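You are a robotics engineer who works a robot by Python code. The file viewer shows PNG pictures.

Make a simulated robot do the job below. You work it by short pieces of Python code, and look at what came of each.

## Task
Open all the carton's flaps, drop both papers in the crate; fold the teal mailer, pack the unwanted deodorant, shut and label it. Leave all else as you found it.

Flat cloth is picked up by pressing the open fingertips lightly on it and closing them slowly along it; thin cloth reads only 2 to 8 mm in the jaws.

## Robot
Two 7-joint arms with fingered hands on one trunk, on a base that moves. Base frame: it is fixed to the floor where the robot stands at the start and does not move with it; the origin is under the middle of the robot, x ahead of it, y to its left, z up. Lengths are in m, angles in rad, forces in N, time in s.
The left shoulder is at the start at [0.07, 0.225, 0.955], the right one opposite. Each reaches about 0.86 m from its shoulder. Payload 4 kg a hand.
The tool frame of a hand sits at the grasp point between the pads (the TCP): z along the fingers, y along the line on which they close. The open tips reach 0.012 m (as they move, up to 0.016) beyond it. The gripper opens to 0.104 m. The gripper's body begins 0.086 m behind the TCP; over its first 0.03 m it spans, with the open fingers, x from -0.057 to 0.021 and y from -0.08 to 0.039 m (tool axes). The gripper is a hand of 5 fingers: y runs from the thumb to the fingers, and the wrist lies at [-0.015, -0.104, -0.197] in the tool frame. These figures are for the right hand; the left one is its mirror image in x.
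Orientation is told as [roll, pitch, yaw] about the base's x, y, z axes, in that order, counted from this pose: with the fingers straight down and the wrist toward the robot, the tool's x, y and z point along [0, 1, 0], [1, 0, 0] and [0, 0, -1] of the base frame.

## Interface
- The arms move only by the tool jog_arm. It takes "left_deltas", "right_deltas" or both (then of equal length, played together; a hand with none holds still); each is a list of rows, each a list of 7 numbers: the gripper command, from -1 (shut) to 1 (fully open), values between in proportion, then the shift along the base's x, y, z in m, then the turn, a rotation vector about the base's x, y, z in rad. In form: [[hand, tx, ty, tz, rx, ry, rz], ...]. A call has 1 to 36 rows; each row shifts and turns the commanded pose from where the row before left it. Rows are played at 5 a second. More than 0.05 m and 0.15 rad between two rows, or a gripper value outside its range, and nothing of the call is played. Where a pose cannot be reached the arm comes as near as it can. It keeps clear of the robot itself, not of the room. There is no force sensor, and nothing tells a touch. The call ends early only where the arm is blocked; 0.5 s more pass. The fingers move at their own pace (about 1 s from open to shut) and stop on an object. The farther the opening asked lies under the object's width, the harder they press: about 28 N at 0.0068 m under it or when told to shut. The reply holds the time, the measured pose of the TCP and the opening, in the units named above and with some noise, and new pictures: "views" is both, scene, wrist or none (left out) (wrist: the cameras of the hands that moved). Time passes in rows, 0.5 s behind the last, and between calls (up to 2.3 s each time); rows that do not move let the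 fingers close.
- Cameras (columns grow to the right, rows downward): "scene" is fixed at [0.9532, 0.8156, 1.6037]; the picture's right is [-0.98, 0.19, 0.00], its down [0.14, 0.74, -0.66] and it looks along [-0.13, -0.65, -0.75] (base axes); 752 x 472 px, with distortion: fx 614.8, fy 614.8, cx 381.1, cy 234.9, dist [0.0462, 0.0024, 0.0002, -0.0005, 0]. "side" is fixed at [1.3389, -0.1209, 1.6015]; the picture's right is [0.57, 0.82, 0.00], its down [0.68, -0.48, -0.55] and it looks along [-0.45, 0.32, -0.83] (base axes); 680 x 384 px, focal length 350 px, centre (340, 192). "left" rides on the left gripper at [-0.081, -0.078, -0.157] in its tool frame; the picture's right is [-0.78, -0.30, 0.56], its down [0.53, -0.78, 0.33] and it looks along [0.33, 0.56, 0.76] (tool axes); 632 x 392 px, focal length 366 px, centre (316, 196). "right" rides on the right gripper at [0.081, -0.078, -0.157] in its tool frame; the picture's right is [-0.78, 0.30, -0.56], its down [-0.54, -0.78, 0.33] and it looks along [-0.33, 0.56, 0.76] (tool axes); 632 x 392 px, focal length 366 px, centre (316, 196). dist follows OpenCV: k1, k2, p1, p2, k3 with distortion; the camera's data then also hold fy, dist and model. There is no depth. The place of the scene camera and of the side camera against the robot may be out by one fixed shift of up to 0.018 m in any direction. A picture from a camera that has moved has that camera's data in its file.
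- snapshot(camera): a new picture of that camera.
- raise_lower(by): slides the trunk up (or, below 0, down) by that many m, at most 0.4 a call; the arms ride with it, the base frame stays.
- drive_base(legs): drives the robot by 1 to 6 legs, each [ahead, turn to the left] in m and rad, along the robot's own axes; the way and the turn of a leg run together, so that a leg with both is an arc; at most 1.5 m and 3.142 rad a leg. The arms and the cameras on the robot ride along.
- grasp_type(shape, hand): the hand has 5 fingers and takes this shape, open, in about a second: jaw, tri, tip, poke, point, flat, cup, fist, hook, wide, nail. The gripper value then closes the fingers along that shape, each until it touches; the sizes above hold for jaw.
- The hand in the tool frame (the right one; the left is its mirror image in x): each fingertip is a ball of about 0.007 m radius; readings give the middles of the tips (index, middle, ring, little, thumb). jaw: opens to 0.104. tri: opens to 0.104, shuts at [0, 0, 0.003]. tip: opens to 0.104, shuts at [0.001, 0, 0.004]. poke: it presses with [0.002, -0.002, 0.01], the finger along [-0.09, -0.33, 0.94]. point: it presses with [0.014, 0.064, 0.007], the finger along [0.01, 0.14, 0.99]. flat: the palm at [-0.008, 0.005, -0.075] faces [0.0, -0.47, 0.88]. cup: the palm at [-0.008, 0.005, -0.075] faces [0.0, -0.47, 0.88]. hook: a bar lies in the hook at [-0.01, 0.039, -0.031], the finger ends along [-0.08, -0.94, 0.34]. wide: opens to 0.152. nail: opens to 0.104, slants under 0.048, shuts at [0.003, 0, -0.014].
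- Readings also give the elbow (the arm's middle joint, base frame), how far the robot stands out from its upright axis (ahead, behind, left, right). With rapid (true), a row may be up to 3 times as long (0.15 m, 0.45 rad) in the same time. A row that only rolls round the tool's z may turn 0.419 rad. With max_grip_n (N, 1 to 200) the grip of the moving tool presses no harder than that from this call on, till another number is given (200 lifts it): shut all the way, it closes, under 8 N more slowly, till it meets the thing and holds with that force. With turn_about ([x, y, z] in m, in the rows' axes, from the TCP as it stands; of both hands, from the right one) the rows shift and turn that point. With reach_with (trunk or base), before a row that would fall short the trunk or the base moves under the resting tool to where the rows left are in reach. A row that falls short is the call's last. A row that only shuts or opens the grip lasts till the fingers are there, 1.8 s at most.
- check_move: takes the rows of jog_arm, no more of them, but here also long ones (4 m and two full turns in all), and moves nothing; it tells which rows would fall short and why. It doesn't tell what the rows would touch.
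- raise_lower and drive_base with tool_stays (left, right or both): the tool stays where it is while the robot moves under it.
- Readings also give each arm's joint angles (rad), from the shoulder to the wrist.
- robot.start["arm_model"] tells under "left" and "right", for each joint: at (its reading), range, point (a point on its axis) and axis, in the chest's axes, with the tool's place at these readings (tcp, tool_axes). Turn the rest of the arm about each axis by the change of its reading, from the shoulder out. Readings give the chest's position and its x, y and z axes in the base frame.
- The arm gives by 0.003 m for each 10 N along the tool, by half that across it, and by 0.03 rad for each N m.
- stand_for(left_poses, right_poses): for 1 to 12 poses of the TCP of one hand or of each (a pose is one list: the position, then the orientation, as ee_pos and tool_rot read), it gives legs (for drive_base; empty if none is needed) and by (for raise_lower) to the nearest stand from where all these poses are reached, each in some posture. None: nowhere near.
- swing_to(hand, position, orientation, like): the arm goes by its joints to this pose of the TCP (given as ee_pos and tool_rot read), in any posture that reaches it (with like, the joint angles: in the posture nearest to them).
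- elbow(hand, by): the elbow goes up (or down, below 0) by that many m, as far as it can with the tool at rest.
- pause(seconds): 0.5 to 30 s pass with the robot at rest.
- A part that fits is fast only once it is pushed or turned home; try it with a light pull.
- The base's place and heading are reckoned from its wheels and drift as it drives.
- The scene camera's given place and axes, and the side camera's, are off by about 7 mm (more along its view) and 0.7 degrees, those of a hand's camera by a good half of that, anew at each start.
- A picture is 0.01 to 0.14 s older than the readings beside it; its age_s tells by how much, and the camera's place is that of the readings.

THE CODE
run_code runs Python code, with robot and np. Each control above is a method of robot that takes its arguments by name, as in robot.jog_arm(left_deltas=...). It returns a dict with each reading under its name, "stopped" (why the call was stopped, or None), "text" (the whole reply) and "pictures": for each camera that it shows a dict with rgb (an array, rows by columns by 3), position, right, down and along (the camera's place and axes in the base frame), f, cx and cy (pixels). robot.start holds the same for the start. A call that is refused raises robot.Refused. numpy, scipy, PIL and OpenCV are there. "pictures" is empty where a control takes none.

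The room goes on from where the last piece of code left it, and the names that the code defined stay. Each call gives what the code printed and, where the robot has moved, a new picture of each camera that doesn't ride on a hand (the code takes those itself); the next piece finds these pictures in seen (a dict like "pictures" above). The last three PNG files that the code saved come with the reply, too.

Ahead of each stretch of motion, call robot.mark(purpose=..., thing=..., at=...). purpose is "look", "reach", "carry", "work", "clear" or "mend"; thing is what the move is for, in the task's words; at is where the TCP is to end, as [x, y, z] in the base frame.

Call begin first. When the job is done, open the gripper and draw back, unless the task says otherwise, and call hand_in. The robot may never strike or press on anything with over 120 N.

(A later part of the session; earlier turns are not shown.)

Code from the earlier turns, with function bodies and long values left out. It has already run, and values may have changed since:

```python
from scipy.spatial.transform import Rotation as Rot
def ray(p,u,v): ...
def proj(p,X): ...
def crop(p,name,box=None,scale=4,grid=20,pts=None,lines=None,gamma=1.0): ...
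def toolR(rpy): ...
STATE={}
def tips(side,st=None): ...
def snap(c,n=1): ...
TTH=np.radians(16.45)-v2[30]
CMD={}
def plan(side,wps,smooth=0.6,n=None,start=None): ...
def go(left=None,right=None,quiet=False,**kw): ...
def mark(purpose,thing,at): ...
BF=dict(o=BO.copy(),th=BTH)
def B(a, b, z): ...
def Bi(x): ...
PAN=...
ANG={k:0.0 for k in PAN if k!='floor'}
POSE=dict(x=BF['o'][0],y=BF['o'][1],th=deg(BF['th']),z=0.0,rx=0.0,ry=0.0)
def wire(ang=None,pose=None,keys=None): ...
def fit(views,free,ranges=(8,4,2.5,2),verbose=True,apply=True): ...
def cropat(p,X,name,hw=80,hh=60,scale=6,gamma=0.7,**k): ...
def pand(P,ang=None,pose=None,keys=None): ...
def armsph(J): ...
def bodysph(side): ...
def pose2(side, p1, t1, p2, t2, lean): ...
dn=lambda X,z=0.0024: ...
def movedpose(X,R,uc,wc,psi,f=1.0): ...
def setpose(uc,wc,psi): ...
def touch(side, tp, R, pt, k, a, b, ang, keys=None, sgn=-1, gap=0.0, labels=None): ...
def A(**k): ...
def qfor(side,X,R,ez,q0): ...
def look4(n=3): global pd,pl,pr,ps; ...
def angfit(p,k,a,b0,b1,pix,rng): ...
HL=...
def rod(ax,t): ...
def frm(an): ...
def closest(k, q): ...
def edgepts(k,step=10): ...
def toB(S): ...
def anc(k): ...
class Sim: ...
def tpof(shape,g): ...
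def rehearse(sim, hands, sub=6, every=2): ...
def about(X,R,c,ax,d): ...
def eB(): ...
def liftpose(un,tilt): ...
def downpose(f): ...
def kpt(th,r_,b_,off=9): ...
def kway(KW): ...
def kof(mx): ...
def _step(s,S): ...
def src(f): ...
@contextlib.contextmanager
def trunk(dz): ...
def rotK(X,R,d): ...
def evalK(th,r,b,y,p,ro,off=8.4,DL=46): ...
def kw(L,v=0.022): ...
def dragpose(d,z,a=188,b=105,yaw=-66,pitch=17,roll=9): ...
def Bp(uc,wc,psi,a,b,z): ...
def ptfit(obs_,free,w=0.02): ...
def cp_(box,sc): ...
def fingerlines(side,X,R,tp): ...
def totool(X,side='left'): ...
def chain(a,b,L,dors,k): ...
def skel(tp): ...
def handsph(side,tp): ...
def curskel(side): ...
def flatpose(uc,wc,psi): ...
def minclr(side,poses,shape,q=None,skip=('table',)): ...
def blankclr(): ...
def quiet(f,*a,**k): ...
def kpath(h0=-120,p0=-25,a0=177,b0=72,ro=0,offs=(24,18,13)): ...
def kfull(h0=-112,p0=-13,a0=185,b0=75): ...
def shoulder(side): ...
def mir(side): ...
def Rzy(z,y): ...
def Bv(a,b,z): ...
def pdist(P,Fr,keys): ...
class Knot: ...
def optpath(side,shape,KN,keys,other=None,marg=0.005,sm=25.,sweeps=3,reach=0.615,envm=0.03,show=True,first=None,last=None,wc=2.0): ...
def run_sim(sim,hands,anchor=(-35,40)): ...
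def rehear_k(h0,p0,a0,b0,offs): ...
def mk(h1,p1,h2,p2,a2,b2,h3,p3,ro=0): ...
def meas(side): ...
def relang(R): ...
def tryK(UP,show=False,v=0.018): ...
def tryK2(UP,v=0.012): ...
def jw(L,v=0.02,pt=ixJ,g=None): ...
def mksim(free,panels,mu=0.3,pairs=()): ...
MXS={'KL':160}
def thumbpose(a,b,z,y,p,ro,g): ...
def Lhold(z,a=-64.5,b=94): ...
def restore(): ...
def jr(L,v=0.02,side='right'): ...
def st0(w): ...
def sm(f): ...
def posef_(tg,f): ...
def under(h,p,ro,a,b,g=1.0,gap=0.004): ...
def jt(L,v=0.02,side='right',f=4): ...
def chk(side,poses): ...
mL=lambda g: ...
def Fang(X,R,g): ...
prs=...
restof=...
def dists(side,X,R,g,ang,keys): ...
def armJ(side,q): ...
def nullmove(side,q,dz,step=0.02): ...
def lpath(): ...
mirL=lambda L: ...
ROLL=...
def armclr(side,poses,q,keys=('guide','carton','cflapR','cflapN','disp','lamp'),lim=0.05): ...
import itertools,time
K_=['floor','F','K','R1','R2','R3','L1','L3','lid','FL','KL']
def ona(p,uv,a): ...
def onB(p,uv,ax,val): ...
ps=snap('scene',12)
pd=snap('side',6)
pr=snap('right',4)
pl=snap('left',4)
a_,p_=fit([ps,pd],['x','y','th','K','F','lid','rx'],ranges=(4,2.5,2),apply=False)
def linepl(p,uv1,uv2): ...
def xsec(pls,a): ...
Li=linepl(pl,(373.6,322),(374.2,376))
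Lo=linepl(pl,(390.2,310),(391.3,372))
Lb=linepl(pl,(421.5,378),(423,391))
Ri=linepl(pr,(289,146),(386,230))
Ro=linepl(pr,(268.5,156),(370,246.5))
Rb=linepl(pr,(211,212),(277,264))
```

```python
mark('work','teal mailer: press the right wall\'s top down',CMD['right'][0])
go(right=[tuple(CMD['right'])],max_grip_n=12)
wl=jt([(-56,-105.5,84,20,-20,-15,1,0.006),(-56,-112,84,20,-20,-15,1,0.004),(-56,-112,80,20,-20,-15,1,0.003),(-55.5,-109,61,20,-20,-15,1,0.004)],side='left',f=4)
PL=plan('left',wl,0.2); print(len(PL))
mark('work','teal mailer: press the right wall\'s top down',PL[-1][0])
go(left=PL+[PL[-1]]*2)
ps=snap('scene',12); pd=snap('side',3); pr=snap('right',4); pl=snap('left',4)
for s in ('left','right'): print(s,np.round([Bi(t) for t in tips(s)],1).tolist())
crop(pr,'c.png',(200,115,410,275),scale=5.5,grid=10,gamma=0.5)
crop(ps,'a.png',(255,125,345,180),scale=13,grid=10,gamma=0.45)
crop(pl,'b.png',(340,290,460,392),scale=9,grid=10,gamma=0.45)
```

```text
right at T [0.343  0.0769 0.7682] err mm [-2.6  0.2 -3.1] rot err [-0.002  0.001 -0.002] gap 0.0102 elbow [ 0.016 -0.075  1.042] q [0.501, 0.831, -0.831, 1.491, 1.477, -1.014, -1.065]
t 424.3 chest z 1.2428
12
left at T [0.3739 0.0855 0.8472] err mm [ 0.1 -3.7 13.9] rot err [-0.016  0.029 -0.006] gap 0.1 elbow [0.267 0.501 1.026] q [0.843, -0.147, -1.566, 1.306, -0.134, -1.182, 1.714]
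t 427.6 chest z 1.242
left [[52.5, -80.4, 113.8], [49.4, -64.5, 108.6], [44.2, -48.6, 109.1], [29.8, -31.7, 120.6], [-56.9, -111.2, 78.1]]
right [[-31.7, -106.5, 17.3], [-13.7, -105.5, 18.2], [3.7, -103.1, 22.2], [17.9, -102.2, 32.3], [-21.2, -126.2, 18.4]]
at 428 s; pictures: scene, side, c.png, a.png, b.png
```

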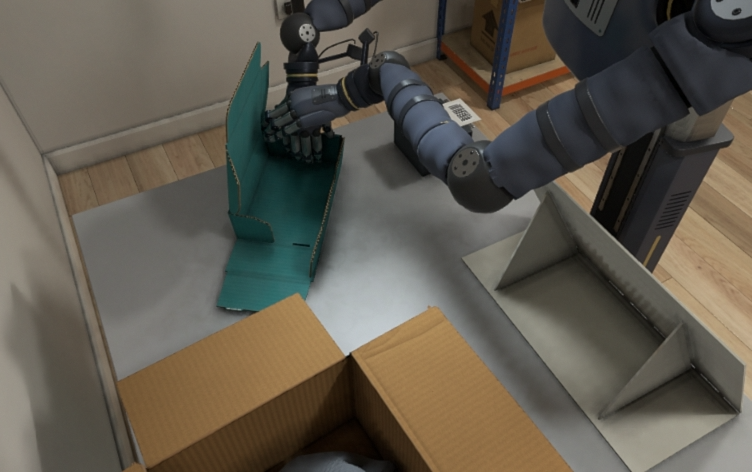

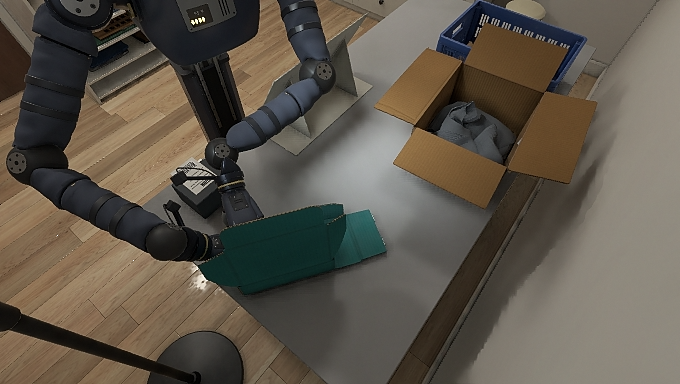

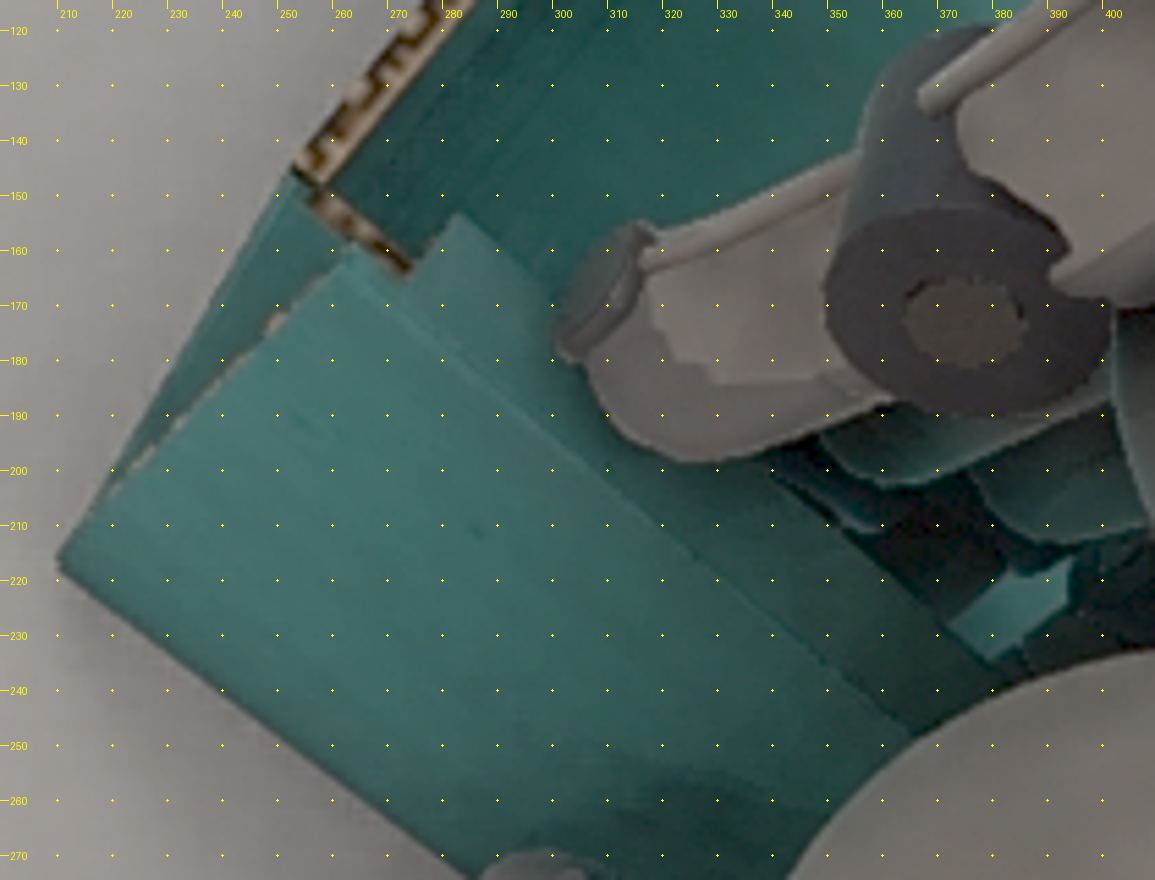

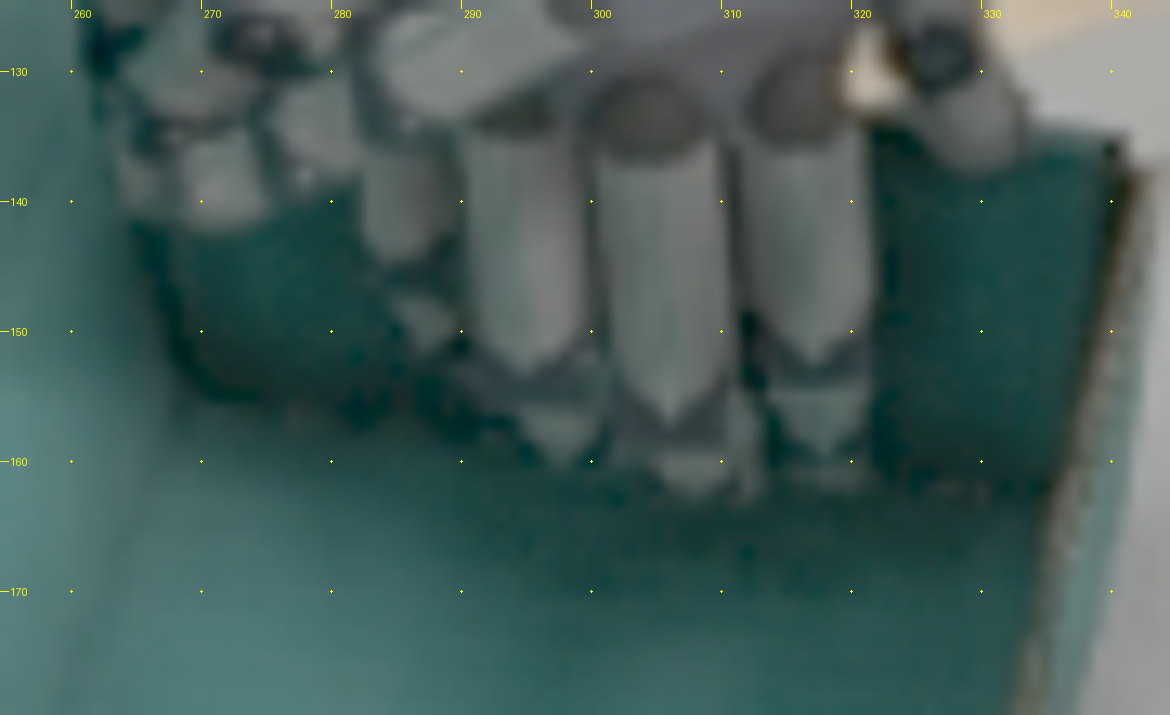

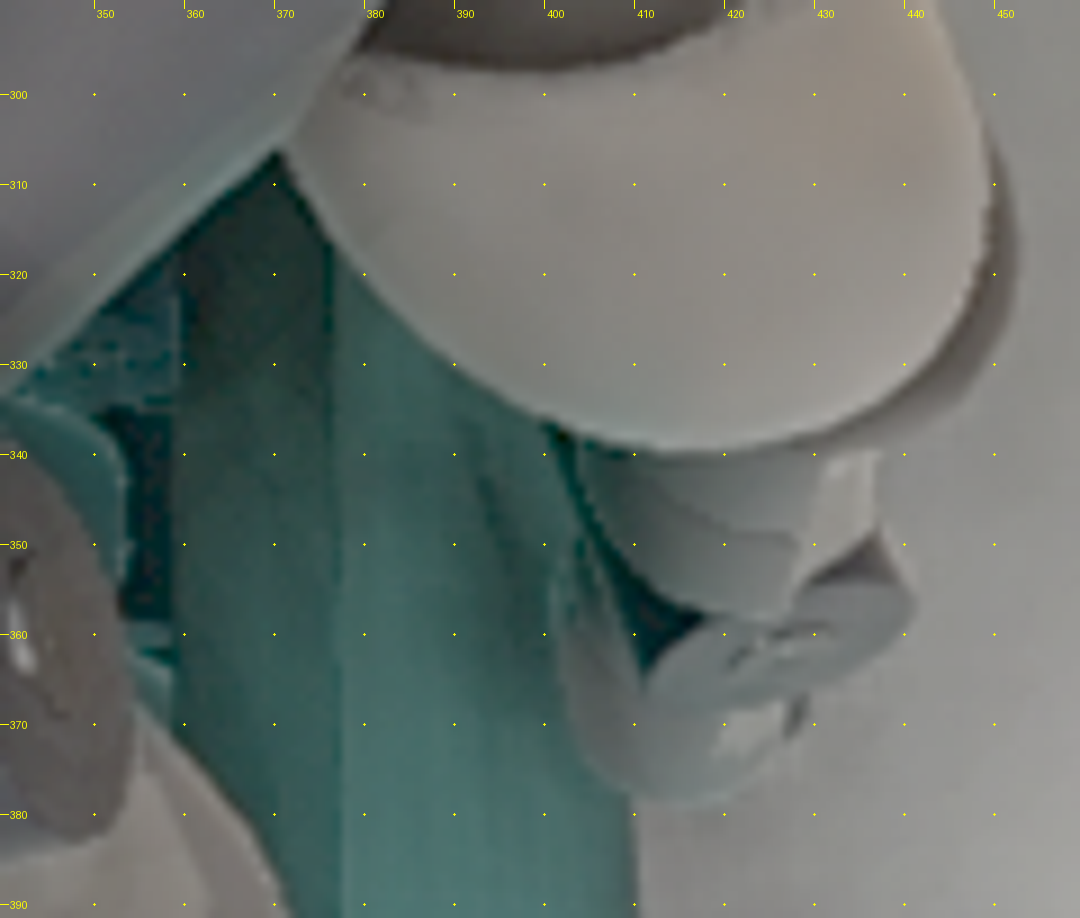

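```python
Li=linepl(pl,(359.5,322),(358.7,368)); Lo=linepl(pl,(376.2,320),(377.3,385)); 
Ri=linepl(pr,(283,153),(380,234.5)); Ro=linepl(pr,(264,165),(365,248.5)); Rb=linepl(pr,(210,217.5),(285,274))
for a in (-60,-30,0): print(a,'inner',xsec([Li,Ri],a),'outer',xsec([Lo,Ro],a))
for nm,(n,d) in (('Li',Li),('Lo',Lo),('Ri',Ri),('Ro',Ro),('Rb',Rb)):
    z=0 if 'b' in nm else 72
    print(nm,[round((d-n[0]*a-n[2]*z)/n[1],1) for a in (-70,-30,0)],'db/dz',round(-n[2]/n[1],2))
a_,p_=fit([ps,pd],['x','y','th','K','F','lid'],ranges=(4,2.5,2),apply=False)
print(STATE['left_fingertips'])
crop(pl,'b.png',None,scale=2,grid=0,gamma=0.6)
```

```text
-60 inner [-114.9   73.6] outer [-123.1   71.8]
-30 inner [-114.6   75.7] outer [-122.5   73.3]
0 inner [-114.3   77.7] outer [-121.9   74.7]
Li [np.float64(-114.7), np.float64(-113.3), np.float64(-112.3)] db/dz -0.35
Lo [np.float64(-123.5), np.float64(-122.1), np.float64(-121.1)] db/dz -0.3
Ri [np.float64(-114.3), np.float64(-111.8), np.float64(-110.0)] db/dz -0.76
Ro [np.float64(-123.7), np.float64(-121.7), np.float64(-120.1)] db/dz -0.67
Rb [np.float64(-121.2), np.float64(-119.6), np.float64(-118.4)] db/dz -0.42
n {'floor': 77, 'F': 76, 'K': 60, 'FL': 20, 'FR': 6, 'KL': 10, 'L1': 24, 'R1': 19, 'R2': 3, 'L3': 48, 'lid': 26, 'DL': 23, 'DR': 48, 'tuck': 14, 'KR': 10} med res 0.22
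{'x': 0.9531, 'y': -0.0251, 'th': -18.1, 'K': 85.1, 'F': 83.7, 'lid': 13.7} centre T [0.4256 0.1589 0.    ]
[[-0.0061, 0.0579, 0.0035], [0.0109, 0.0586, 0.0046], [0.0268, 0.0593, -0.0003], [0.0432, 0.0555, -0.0188], [0.0015, -0.0609, -0.0005]]
at 428 s; pictures: b.png
```

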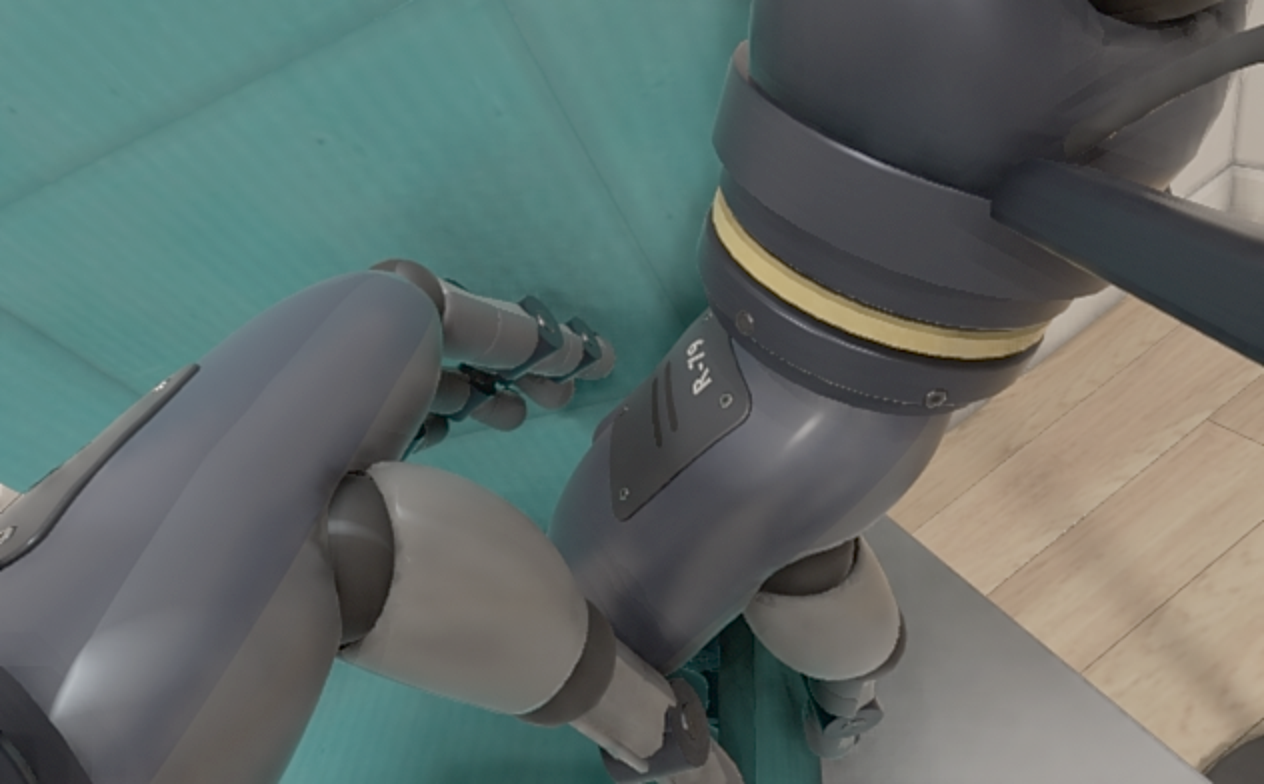

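```python
wl=jt([(-55.5,-108.5,58,20,-20,-15,1,0.003)],side='left',f=4)
P1=plan('left',wl,0.0); P1+= [P1[-1]]*2
P2=plan('left',jt([(-57,-111.5,80,20,-20,-15,1,0.008),(-59,-111,92,20,-20,-15,1,0.008)],side='left',f=4),0.3,start=P1[-1])
X,R,g=CMD['right']; n=len(P1)+len(P2)
PRr=[(X,R,g)]*(n-2)+[(X,R,-0.7),(X,R,-0.55)]+[(X,R,-0.55)]*3
mark('work','teal mailer: press the right wall home and test it',P2[-1][0])
go(left=P1+P2)
go(right=[(X,R,-0.7),(X,R,-0.55),(X,R,-0.55),(X,R,-0.55)],max_grip_n=200)
ps=snap('scene',12); pd=snap('side',3); pr=snap('right',4); pl=snap('left',4)
for s in ('left','right'): print(s,np.round([Bi(t) for t in tips(s)],1).tolist())
crop(pr,'c.png',(200,115,410,275),scale=5.5,grid=10,gamma=0.5)
crop(ps,'a.png',(255,125,345,180),scale=13,grid=10,gamma=0.45)
crop(pl,'b.png',(320,290,460,392),scale=8,grid=10,gamma=0.45)
```

```text
left at T [0.3696 0.0872 0.8664] err mm [-0.5 -2.7  2.1] rot err [ 0.002  0.003 -0.002] gap 0.0985 elbow [0.273 0.504 1.03 ] q [0.866, -0.136, -1.567, 1.377, -0.138, -1.255, 1.703]
t 430.3 chest z 1.2408
right at T [0.3434 0.0759 0.7703] err mm [-2.  -0.6 -1. ] rot err [-0.001  0.    -0.   ] gap 0.0248 elbow [ 0.016 -0.077  1.043] q [0.503, 0.836, -0.827, 1.501, 1.478, -1.018, -1.059]
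t 432.1 chest z 1.2408
left [[47.8, -82.0, 134.3], [44.7, -66.0, 129.4], [39.5, -50.2, 130.2], [24.8, -33.5, 141.6], [-58.9, -113.8, 95.0]]
right [[-28.6, -100.8, 15.5], [-13.4, -98.5, 15.7], [3.3, -95.3, 19.1], [17.6, -90.7, 31.4], [-17.6, -137.2, 18.2]]
at 432 s; pictures: scene, side, c.png, a.png, b.png
```

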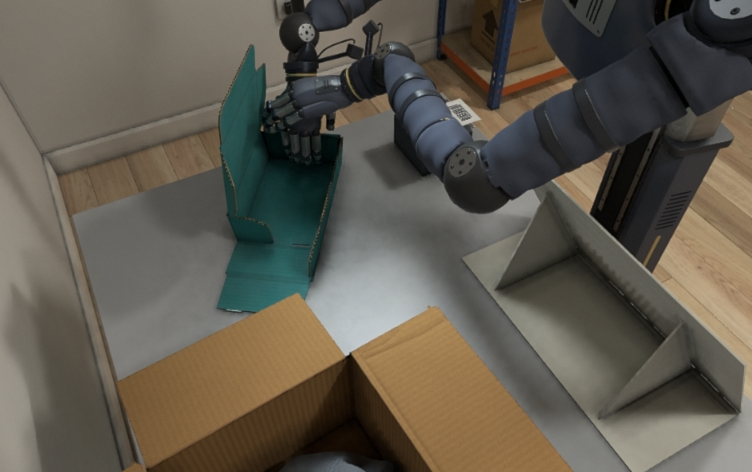

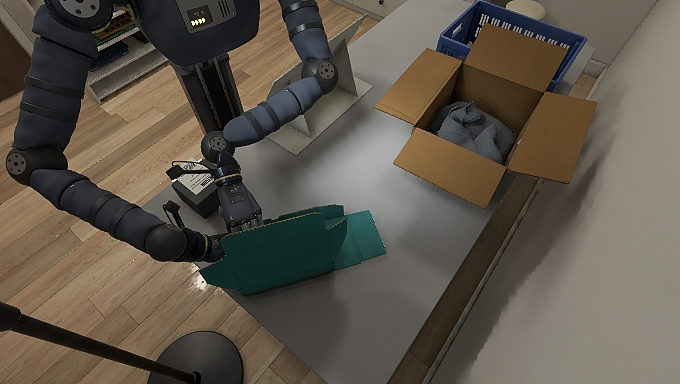

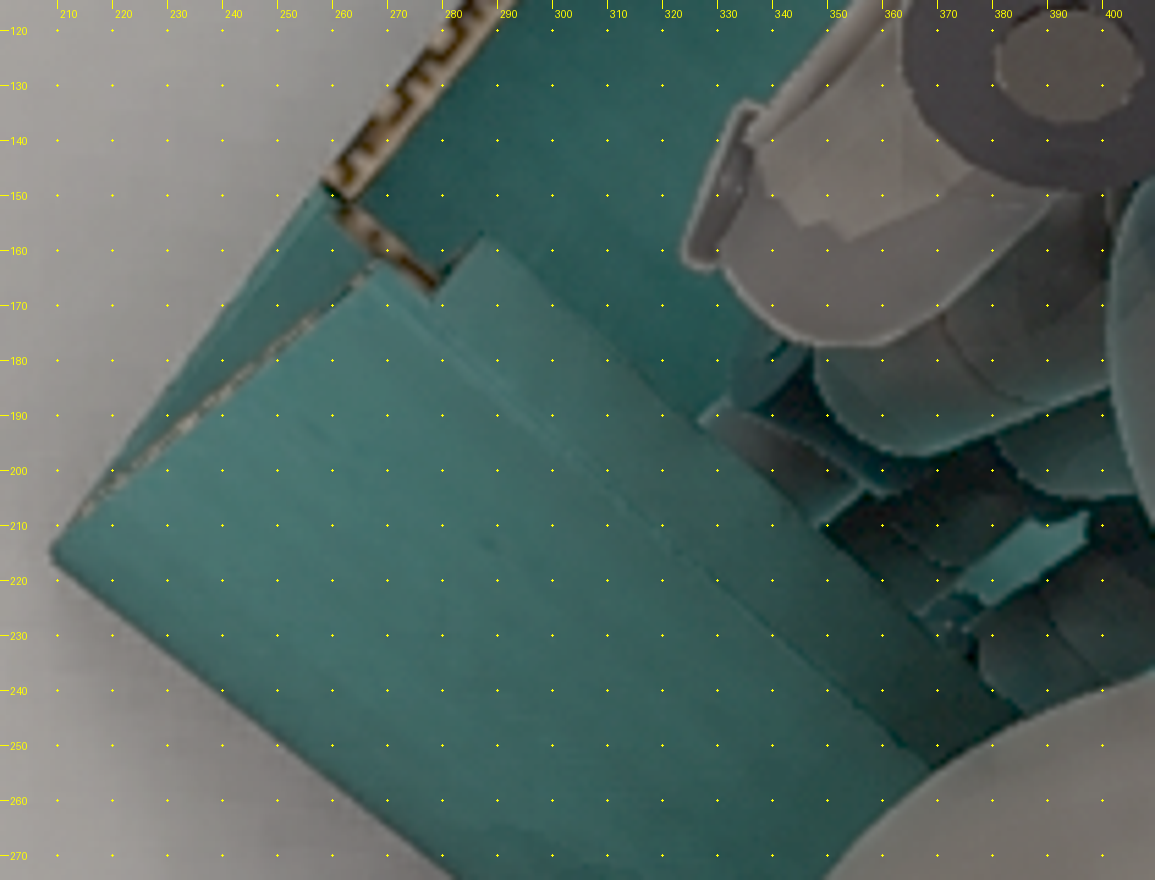

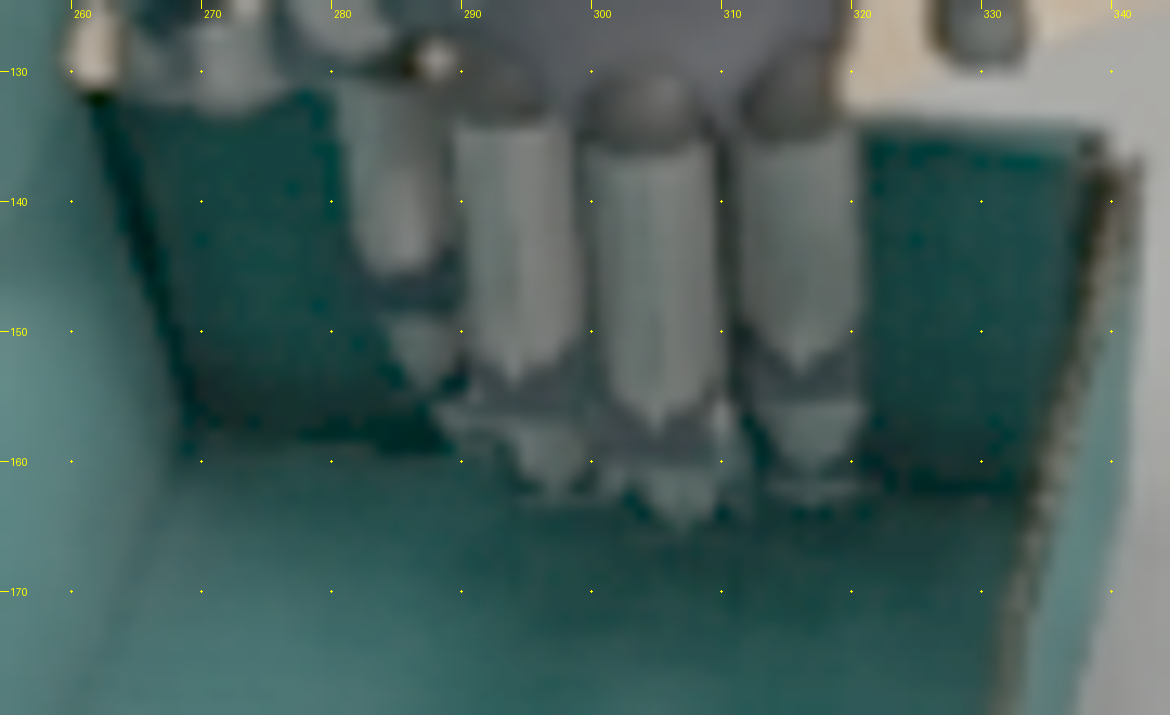

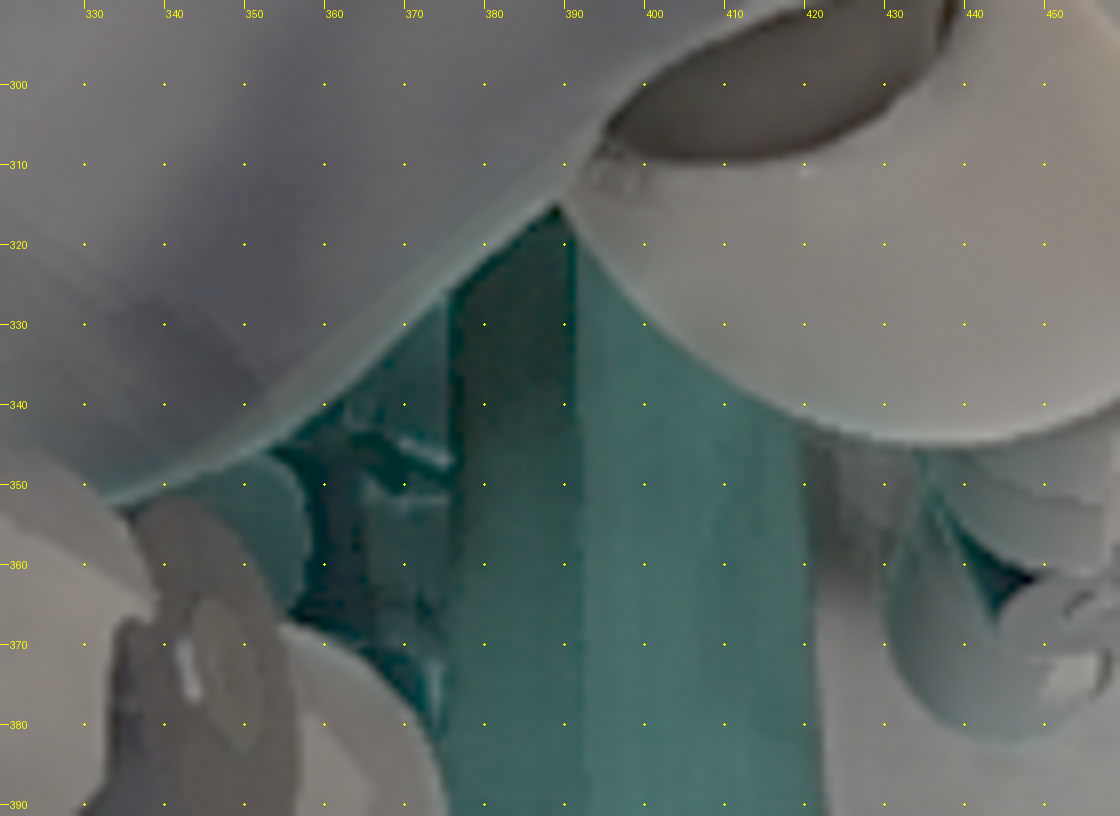

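```python
a_,p_=fit([ps,pd],['x','y','th','K','F','lid','DL','KL'],ranges=(4,2.5,2),apply=True)
print('psi',POSE['th']-np.degrees(TTH))
Li=linepl(pl,(375.5,328),(375.3,378)); Lo=linepl(pl,(391.5,322),(392.6,388)); Lb=linepl(pl,(419.8,345),(422.7,390))
Ri=linepl(pr,(287.5,157),(385,244)); Ro=linepl(pr,(268.5,167),(369,254.5)); Rb=linepl(pr,(209,216),(281,274))
for a in (-60,-30,0): print(a,'inner',xsec([Li,Ri],a),'outer',xsec([Lo,Ro],a),'bottom',xsec([Lb,Rb],a))
for nm,(n,d) in (('Li',Li),('Lo',Lo),('Lb',Lb),('Ri',Ri),('Ro',Ro),('Rb',Rb)):
    z=0 if 'b' in nm else 71
    print(nm,[round((d-n[0]*a-n[2]*z)/n[1],1) for a in (-70,-30,0)],'db/dz',round(-n[2]/n[1],2))
ANG.update(R1=90,R2=90,R3=90)
for s in ('left','right'): print(s,relang(CMD[s][1]),np.round([Bi(t) for t in tips(s)],1).tolist())
crop(ps,'a.png',(255,125,345,180),scale=13,grid=10,gamma=0.45,lines=wire(keys=['R3','floor']))
cropat(ps,B(0,0,40),'c.png',110,130,4,lines=wire(keys=K_))
```

```text
n {'floor': 78, 'F': 69, 'K': 61, 'FL': 20, 'FR': 5, 'KL': 10, 'L1': 34, 'R1': 25, 'R2': 7, 'L3': 62, 'lid': 25, 'DL': 23, 'DR': 55, 'tuck': 44, 'KR': 10} med res 0.31
{'x': 0.9544, 'y': -0.0264, 'th': -18.3, 'K': 83.7, 'F': 85.9, 'lid': 13.6, 'DL': 24.0, 'KL': 84.0} centre T [0.4266 0.1572 0.    ]
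psi -34.95621271474704
-60 inner [-109.9   74.4] outer [-118.1   73.6] bottom [-117.3    6.3]
-30 inner [-109.6   74.1] outer [-118.4   74. ] bottom [-117.7    6. ]
0 inner [-109.2   73.8] outer [-118.6   74.5] bottom [-118.     5.7]
Li [np.float64(-108.8), np.float64(-108.5), np.float64(-108.3)] db/dz -0.34
Lo [np.float64(-117.3), np.float64(-117.5), np.float64(-117.6)] db/dz -0.29
Lb [np.float64(-115.8), np.float64(-116.3), np.float64(-116.7)] db/dz -0.22
Ri [np.float64(-107.3), np.float64(-107.1), np.float64(-107.0)] db/dz -0.77
Ro [np.float64(-116.3), np.float64(-116.3), np.float64(-116.2)] db/dz -0.69
Rb [np.float64(-114.5), np.float64(-115.1), np.float64(-115.5)] db/dz -0.43
left [ 18.7 -20.  -15. ] [[47.9, -79.0, 134.3], [45.2, -63.0, 129.4], [40.3, -47.0, 130.2], [26.0, -30.1, 141.6], [-59.4, -108.5, 95.0]]
right [98.  2.  0.] [[-28.9, -96.2, 15.5], [-13.6, -94.2, 15.7], [3.1, -91.4, 19.1], [17.5, -87.1, 31.4], [-18.7, -132.9, 18.2]]
at 432 s; pictures: a.png, c.png
```

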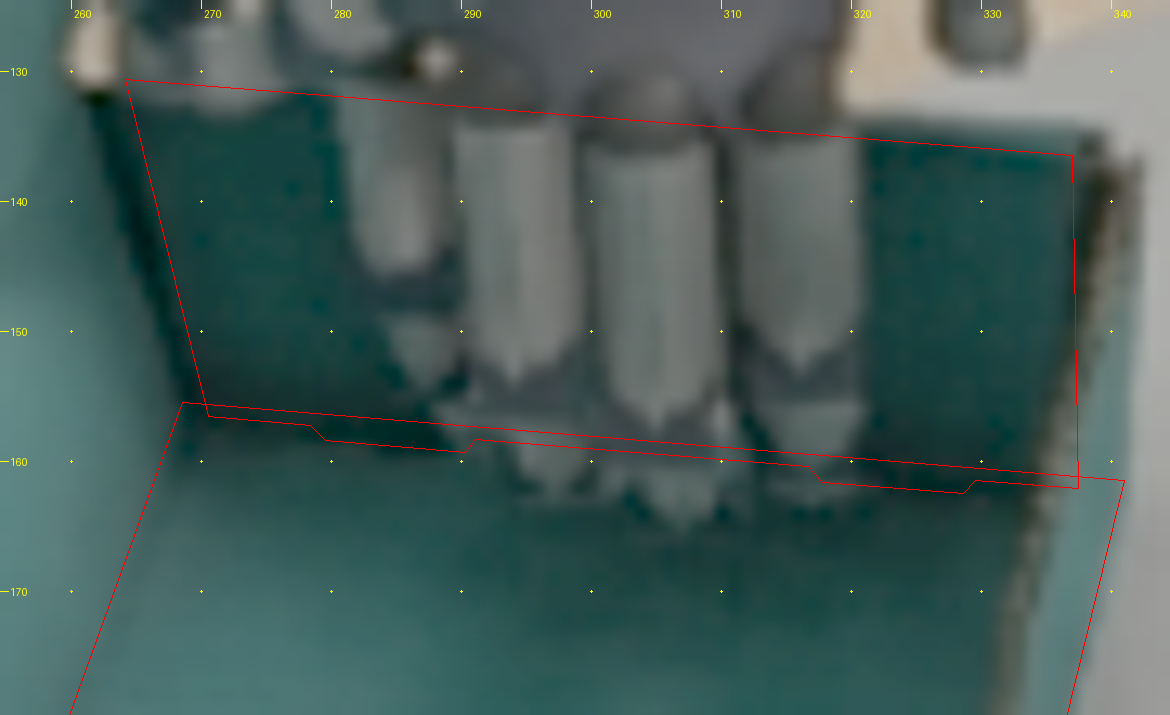

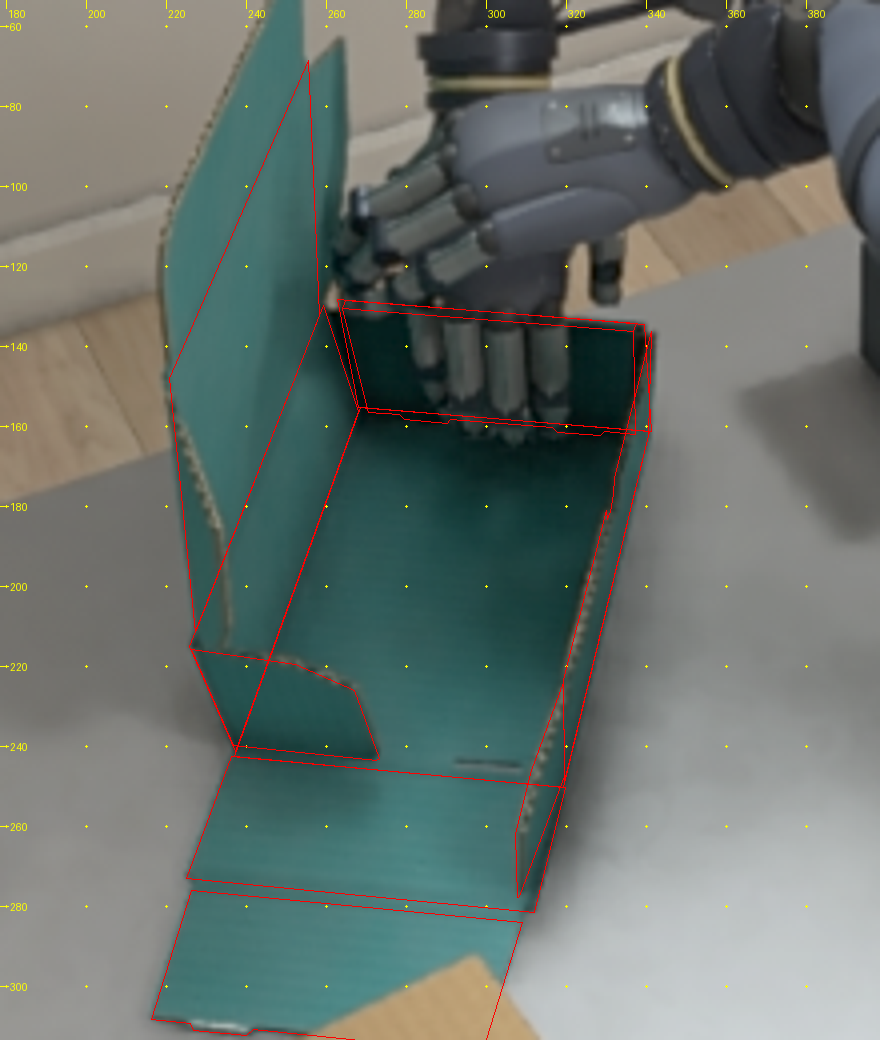

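```python
POSE_now=dict(POSE); BF_now={k:(v.copy() if hasattr(v,'copy') else v) for k,v in BF.items()}
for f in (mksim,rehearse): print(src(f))
print(prs); print(MXS); print(ANG)
s_=mksim(['R1'],['R1'],0.7,[]) if False else None
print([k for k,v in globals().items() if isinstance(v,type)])
```

```text
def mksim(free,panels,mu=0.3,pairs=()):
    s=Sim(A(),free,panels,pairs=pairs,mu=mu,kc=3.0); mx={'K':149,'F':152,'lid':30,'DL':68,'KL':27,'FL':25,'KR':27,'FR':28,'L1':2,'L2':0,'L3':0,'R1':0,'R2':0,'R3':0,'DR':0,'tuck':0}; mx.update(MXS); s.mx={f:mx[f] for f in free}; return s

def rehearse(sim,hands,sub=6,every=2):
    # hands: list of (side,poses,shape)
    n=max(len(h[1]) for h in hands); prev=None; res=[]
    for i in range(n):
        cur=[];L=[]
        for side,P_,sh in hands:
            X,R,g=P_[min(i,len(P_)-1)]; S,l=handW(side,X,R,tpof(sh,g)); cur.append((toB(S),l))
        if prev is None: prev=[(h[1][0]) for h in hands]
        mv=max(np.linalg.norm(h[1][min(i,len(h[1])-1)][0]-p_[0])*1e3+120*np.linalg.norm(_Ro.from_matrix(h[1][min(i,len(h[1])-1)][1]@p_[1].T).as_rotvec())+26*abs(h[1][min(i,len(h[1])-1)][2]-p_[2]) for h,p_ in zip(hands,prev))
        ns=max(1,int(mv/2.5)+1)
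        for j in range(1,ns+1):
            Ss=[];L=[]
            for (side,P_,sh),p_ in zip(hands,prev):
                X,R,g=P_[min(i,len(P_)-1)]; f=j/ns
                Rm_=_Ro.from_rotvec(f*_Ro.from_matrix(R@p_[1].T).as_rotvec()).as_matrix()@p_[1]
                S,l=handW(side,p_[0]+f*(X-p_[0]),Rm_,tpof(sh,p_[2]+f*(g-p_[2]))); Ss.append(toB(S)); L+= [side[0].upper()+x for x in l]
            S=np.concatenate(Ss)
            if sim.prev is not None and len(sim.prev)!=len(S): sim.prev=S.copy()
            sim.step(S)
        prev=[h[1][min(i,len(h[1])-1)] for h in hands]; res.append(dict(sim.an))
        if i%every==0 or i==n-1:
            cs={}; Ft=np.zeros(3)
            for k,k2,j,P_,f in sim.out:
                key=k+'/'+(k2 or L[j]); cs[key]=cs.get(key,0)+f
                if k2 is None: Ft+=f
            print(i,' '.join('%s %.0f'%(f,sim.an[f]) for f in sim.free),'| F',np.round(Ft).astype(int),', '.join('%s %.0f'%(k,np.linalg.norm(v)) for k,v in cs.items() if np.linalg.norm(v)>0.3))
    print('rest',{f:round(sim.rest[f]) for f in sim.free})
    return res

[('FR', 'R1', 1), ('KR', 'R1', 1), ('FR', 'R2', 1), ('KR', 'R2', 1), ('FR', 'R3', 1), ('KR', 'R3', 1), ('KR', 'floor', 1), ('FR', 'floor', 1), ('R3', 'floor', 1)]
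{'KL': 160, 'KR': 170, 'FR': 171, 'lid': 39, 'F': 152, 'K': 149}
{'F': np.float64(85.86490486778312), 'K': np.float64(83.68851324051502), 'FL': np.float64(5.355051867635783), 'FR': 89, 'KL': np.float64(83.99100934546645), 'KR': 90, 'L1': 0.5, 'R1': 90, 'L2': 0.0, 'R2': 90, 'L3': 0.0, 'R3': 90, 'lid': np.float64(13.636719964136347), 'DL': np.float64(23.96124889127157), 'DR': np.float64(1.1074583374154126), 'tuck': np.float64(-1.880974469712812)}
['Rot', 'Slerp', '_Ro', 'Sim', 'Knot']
at 432 s; pictures: none, as the robot has not moved
```

```python
import inspect
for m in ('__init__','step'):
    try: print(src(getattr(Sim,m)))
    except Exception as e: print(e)
print([m for m in dir(Sim) if not m.startswith('__')])
for k in ('DL','lid','L1','L2','L3','KL','FL','tuck','K'): print(k,PAN[k])
pd=snap('side',8); ps=snap('scene',8)
cropat(pd,B(80,120,120),'a.png',45,45,11,lines=wire(A(DL=24),keys=['DL','lid','KL','tuck']))
cropat(pd,B(80,120,120),'b.png',45,45,11,lines=wire(A(DL=34),keys=['DL','lid','KL','tuck']))
cropat(ps,B(80,120,120),'c.png',45,60,8,lines=wire(A(DL=24),keys=['DL'])+wire(A(DL=34),keys=['DL']))
```

```text
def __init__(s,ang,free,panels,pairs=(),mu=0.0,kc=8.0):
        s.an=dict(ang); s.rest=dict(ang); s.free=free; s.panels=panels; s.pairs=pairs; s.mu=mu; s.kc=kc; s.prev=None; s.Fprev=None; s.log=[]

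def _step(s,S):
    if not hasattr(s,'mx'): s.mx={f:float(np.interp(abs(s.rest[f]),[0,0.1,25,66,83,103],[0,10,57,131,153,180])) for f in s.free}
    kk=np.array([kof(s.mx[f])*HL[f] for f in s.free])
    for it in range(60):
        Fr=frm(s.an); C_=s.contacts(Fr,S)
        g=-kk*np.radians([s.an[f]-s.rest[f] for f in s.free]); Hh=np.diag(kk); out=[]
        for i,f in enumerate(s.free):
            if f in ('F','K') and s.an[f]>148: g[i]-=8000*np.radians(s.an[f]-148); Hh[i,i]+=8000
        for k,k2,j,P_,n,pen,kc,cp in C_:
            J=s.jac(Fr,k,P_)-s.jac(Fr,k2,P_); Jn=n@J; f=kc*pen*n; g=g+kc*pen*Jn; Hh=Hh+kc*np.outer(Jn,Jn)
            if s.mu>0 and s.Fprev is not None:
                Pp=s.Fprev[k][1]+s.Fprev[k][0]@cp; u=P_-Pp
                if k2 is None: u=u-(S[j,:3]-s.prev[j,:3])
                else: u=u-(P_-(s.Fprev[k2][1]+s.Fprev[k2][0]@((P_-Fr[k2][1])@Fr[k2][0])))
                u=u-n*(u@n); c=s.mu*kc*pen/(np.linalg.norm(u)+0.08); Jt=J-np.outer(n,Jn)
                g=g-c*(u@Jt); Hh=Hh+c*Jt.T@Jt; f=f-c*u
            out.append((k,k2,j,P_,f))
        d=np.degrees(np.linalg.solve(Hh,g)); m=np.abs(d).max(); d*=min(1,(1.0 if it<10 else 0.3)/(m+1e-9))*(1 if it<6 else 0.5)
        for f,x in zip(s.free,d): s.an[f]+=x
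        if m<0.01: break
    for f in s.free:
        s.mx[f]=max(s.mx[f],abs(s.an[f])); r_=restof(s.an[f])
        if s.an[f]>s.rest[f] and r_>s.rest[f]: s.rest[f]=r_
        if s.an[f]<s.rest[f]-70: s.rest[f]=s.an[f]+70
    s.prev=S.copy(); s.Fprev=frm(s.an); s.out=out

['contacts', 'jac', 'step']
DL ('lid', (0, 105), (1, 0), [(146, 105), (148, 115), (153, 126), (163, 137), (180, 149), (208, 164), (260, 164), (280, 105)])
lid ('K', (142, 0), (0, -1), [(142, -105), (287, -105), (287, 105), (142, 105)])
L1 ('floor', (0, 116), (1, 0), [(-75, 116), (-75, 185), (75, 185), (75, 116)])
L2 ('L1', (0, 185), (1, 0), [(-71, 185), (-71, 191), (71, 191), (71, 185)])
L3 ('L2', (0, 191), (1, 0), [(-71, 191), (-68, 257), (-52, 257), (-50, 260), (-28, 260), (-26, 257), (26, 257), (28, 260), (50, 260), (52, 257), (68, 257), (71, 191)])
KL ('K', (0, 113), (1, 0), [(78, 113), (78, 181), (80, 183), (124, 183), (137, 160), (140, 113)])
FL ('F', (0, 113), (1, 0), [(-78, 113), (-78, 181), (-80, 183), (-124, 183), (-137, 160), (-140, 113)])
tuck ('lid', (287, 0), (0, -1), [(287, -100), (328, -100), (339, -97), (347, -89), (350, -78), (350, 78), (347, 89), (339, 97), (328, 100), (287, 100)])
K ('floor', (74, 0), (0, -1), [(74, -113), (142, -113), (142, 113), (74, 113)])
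at 432 s; pictures: a.png, b.png, c.png
```

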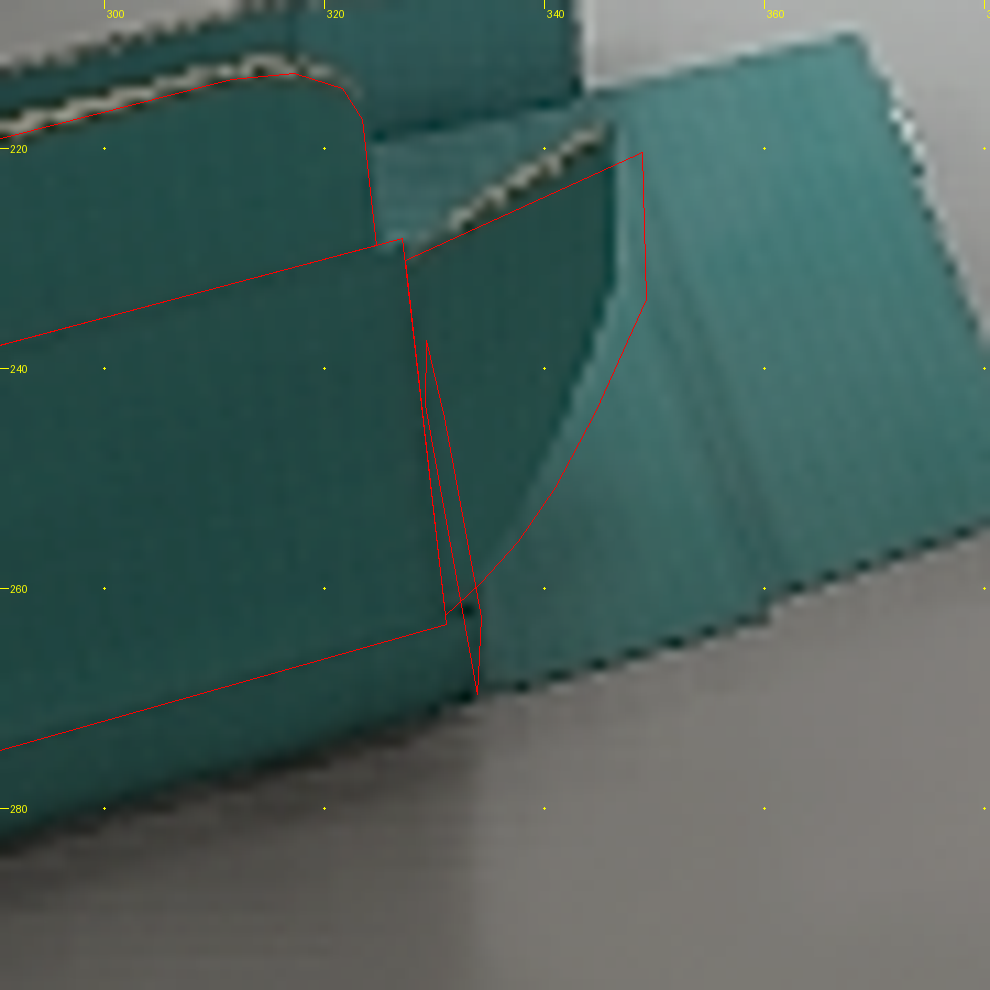

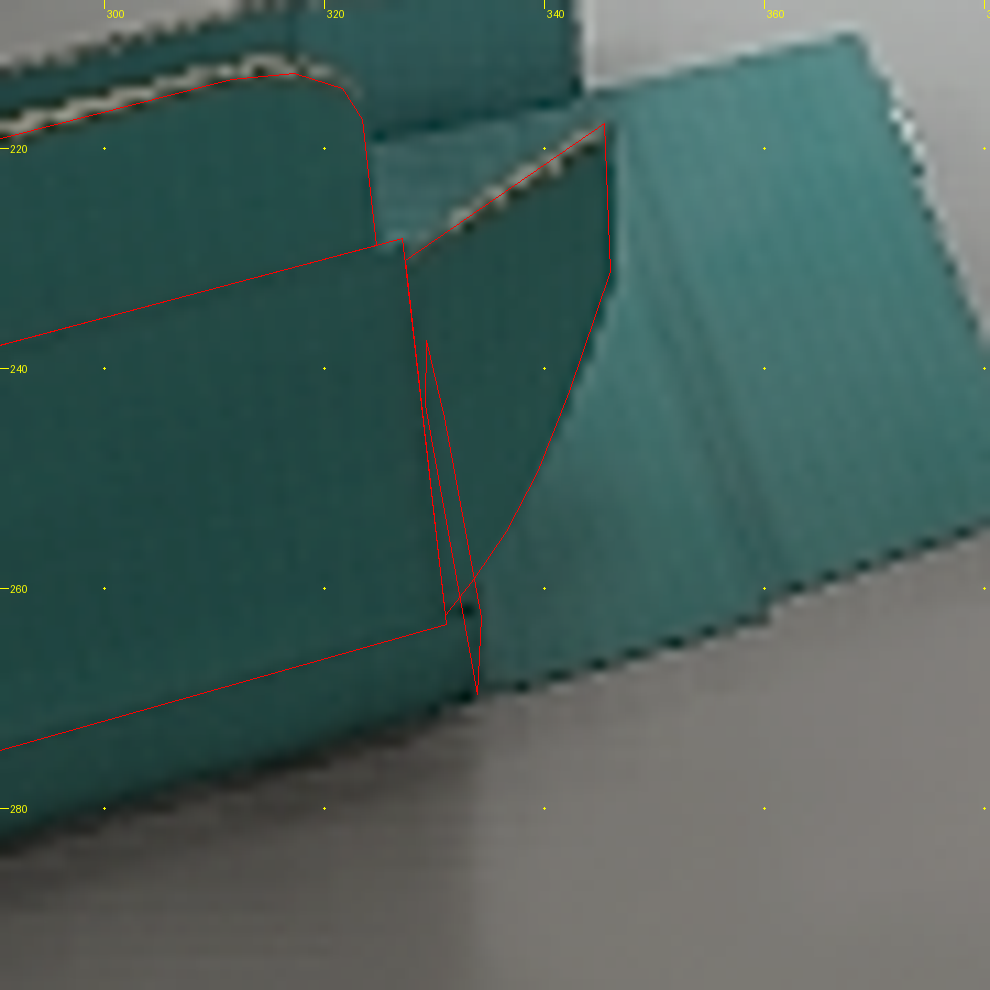

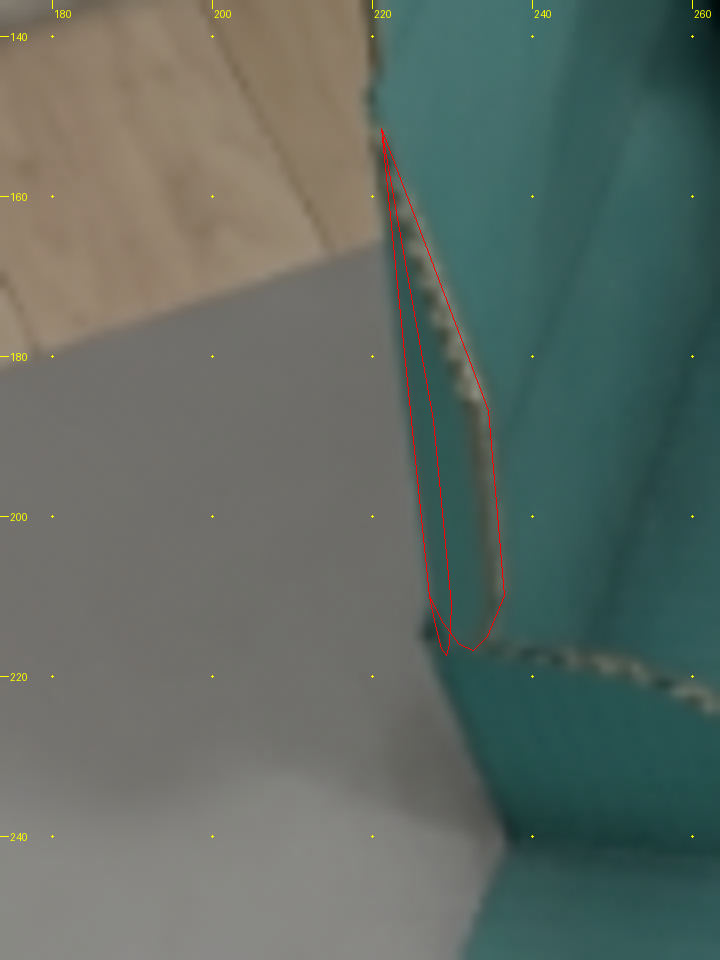

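```python
ANG['DL']=33
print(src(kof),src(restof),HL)
prl=[(a.replace('R','L') if a!='floor' else a,b.replace('R','L') if b!='floor' else b,c) for a,b,c in prs]; print(prl)
keep=dict(ANG)
def simroll(K,F,KL=84,FL=92,mu=0.4,every=3):
    ANG.update(K=K,F=F,KL=KL,FL=FL,L1=44,L2=26,L3=26,lid=-25)
    MXS.update(FL=171,L1=92,L2=57,L3=57)
    s=mksim(['L1','L2','L3','KL','FL','K','F'],['L1','L2','L3','KL','FL','K','F','lid','DL'],mu,prl)
    w=jr(mirL(ROLL),0.012,side='left'); P=plan('left',w[1:],0.3,start=st0(w[0]))
    res=rehearse(s,[('left',P,'jaw')],every=every); ANG.update(keep); return res
t0=time.time(); simroll(83.5,85.5); print(time.time()-t0)
```

```text
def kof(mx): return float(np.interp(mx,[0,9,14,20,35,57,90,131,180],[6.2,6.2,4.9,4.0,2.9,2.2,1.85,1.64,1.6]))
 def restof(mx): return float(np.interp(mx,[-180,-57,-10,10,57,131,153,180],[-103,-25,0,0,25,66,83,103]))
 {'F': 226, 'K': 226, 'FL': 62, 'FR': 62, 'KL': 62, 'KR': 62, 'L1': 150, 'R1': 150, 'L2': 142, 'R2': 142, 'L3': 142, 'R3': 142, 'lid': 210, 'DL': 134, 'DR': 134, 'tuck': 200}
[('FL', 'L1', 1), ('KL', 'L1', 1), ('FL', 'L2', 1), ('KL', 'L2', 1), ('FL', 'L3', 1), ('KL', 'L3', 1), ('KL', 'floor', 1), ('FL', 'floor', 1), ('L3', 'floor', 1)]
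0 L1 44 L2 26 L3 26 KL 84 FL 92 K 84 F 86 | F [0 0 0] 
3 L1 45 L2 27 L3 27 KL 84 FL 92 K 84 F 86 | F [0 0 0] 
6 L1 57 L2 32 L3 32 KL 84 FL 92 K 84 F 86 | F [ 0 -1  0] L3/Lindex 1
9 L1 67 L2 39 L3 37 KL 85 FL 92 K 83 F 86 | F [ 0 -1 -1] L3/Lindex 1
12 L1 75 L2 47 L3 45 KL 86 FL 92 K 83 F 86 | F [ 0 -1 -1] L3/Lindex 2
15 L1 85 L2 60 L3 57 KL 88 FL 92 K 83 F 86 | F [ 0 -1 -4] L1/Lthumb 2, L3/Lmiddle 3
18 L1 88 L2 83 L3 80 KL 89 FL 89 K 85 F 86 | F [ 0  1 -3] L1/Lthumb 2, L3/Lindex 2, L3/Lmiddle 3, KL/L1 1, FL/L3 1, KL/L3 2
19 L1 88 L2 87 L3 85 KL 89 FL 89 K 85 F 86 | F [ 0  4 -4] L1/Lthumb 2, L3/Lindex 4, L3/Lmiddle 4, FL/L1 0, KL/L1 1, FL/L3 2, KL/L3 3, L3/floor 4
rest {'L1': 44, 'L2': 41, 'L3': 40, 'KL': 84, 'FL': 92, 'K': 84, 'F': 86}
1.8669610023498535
at 432 s; pictures: none, as the robot has not moved
```

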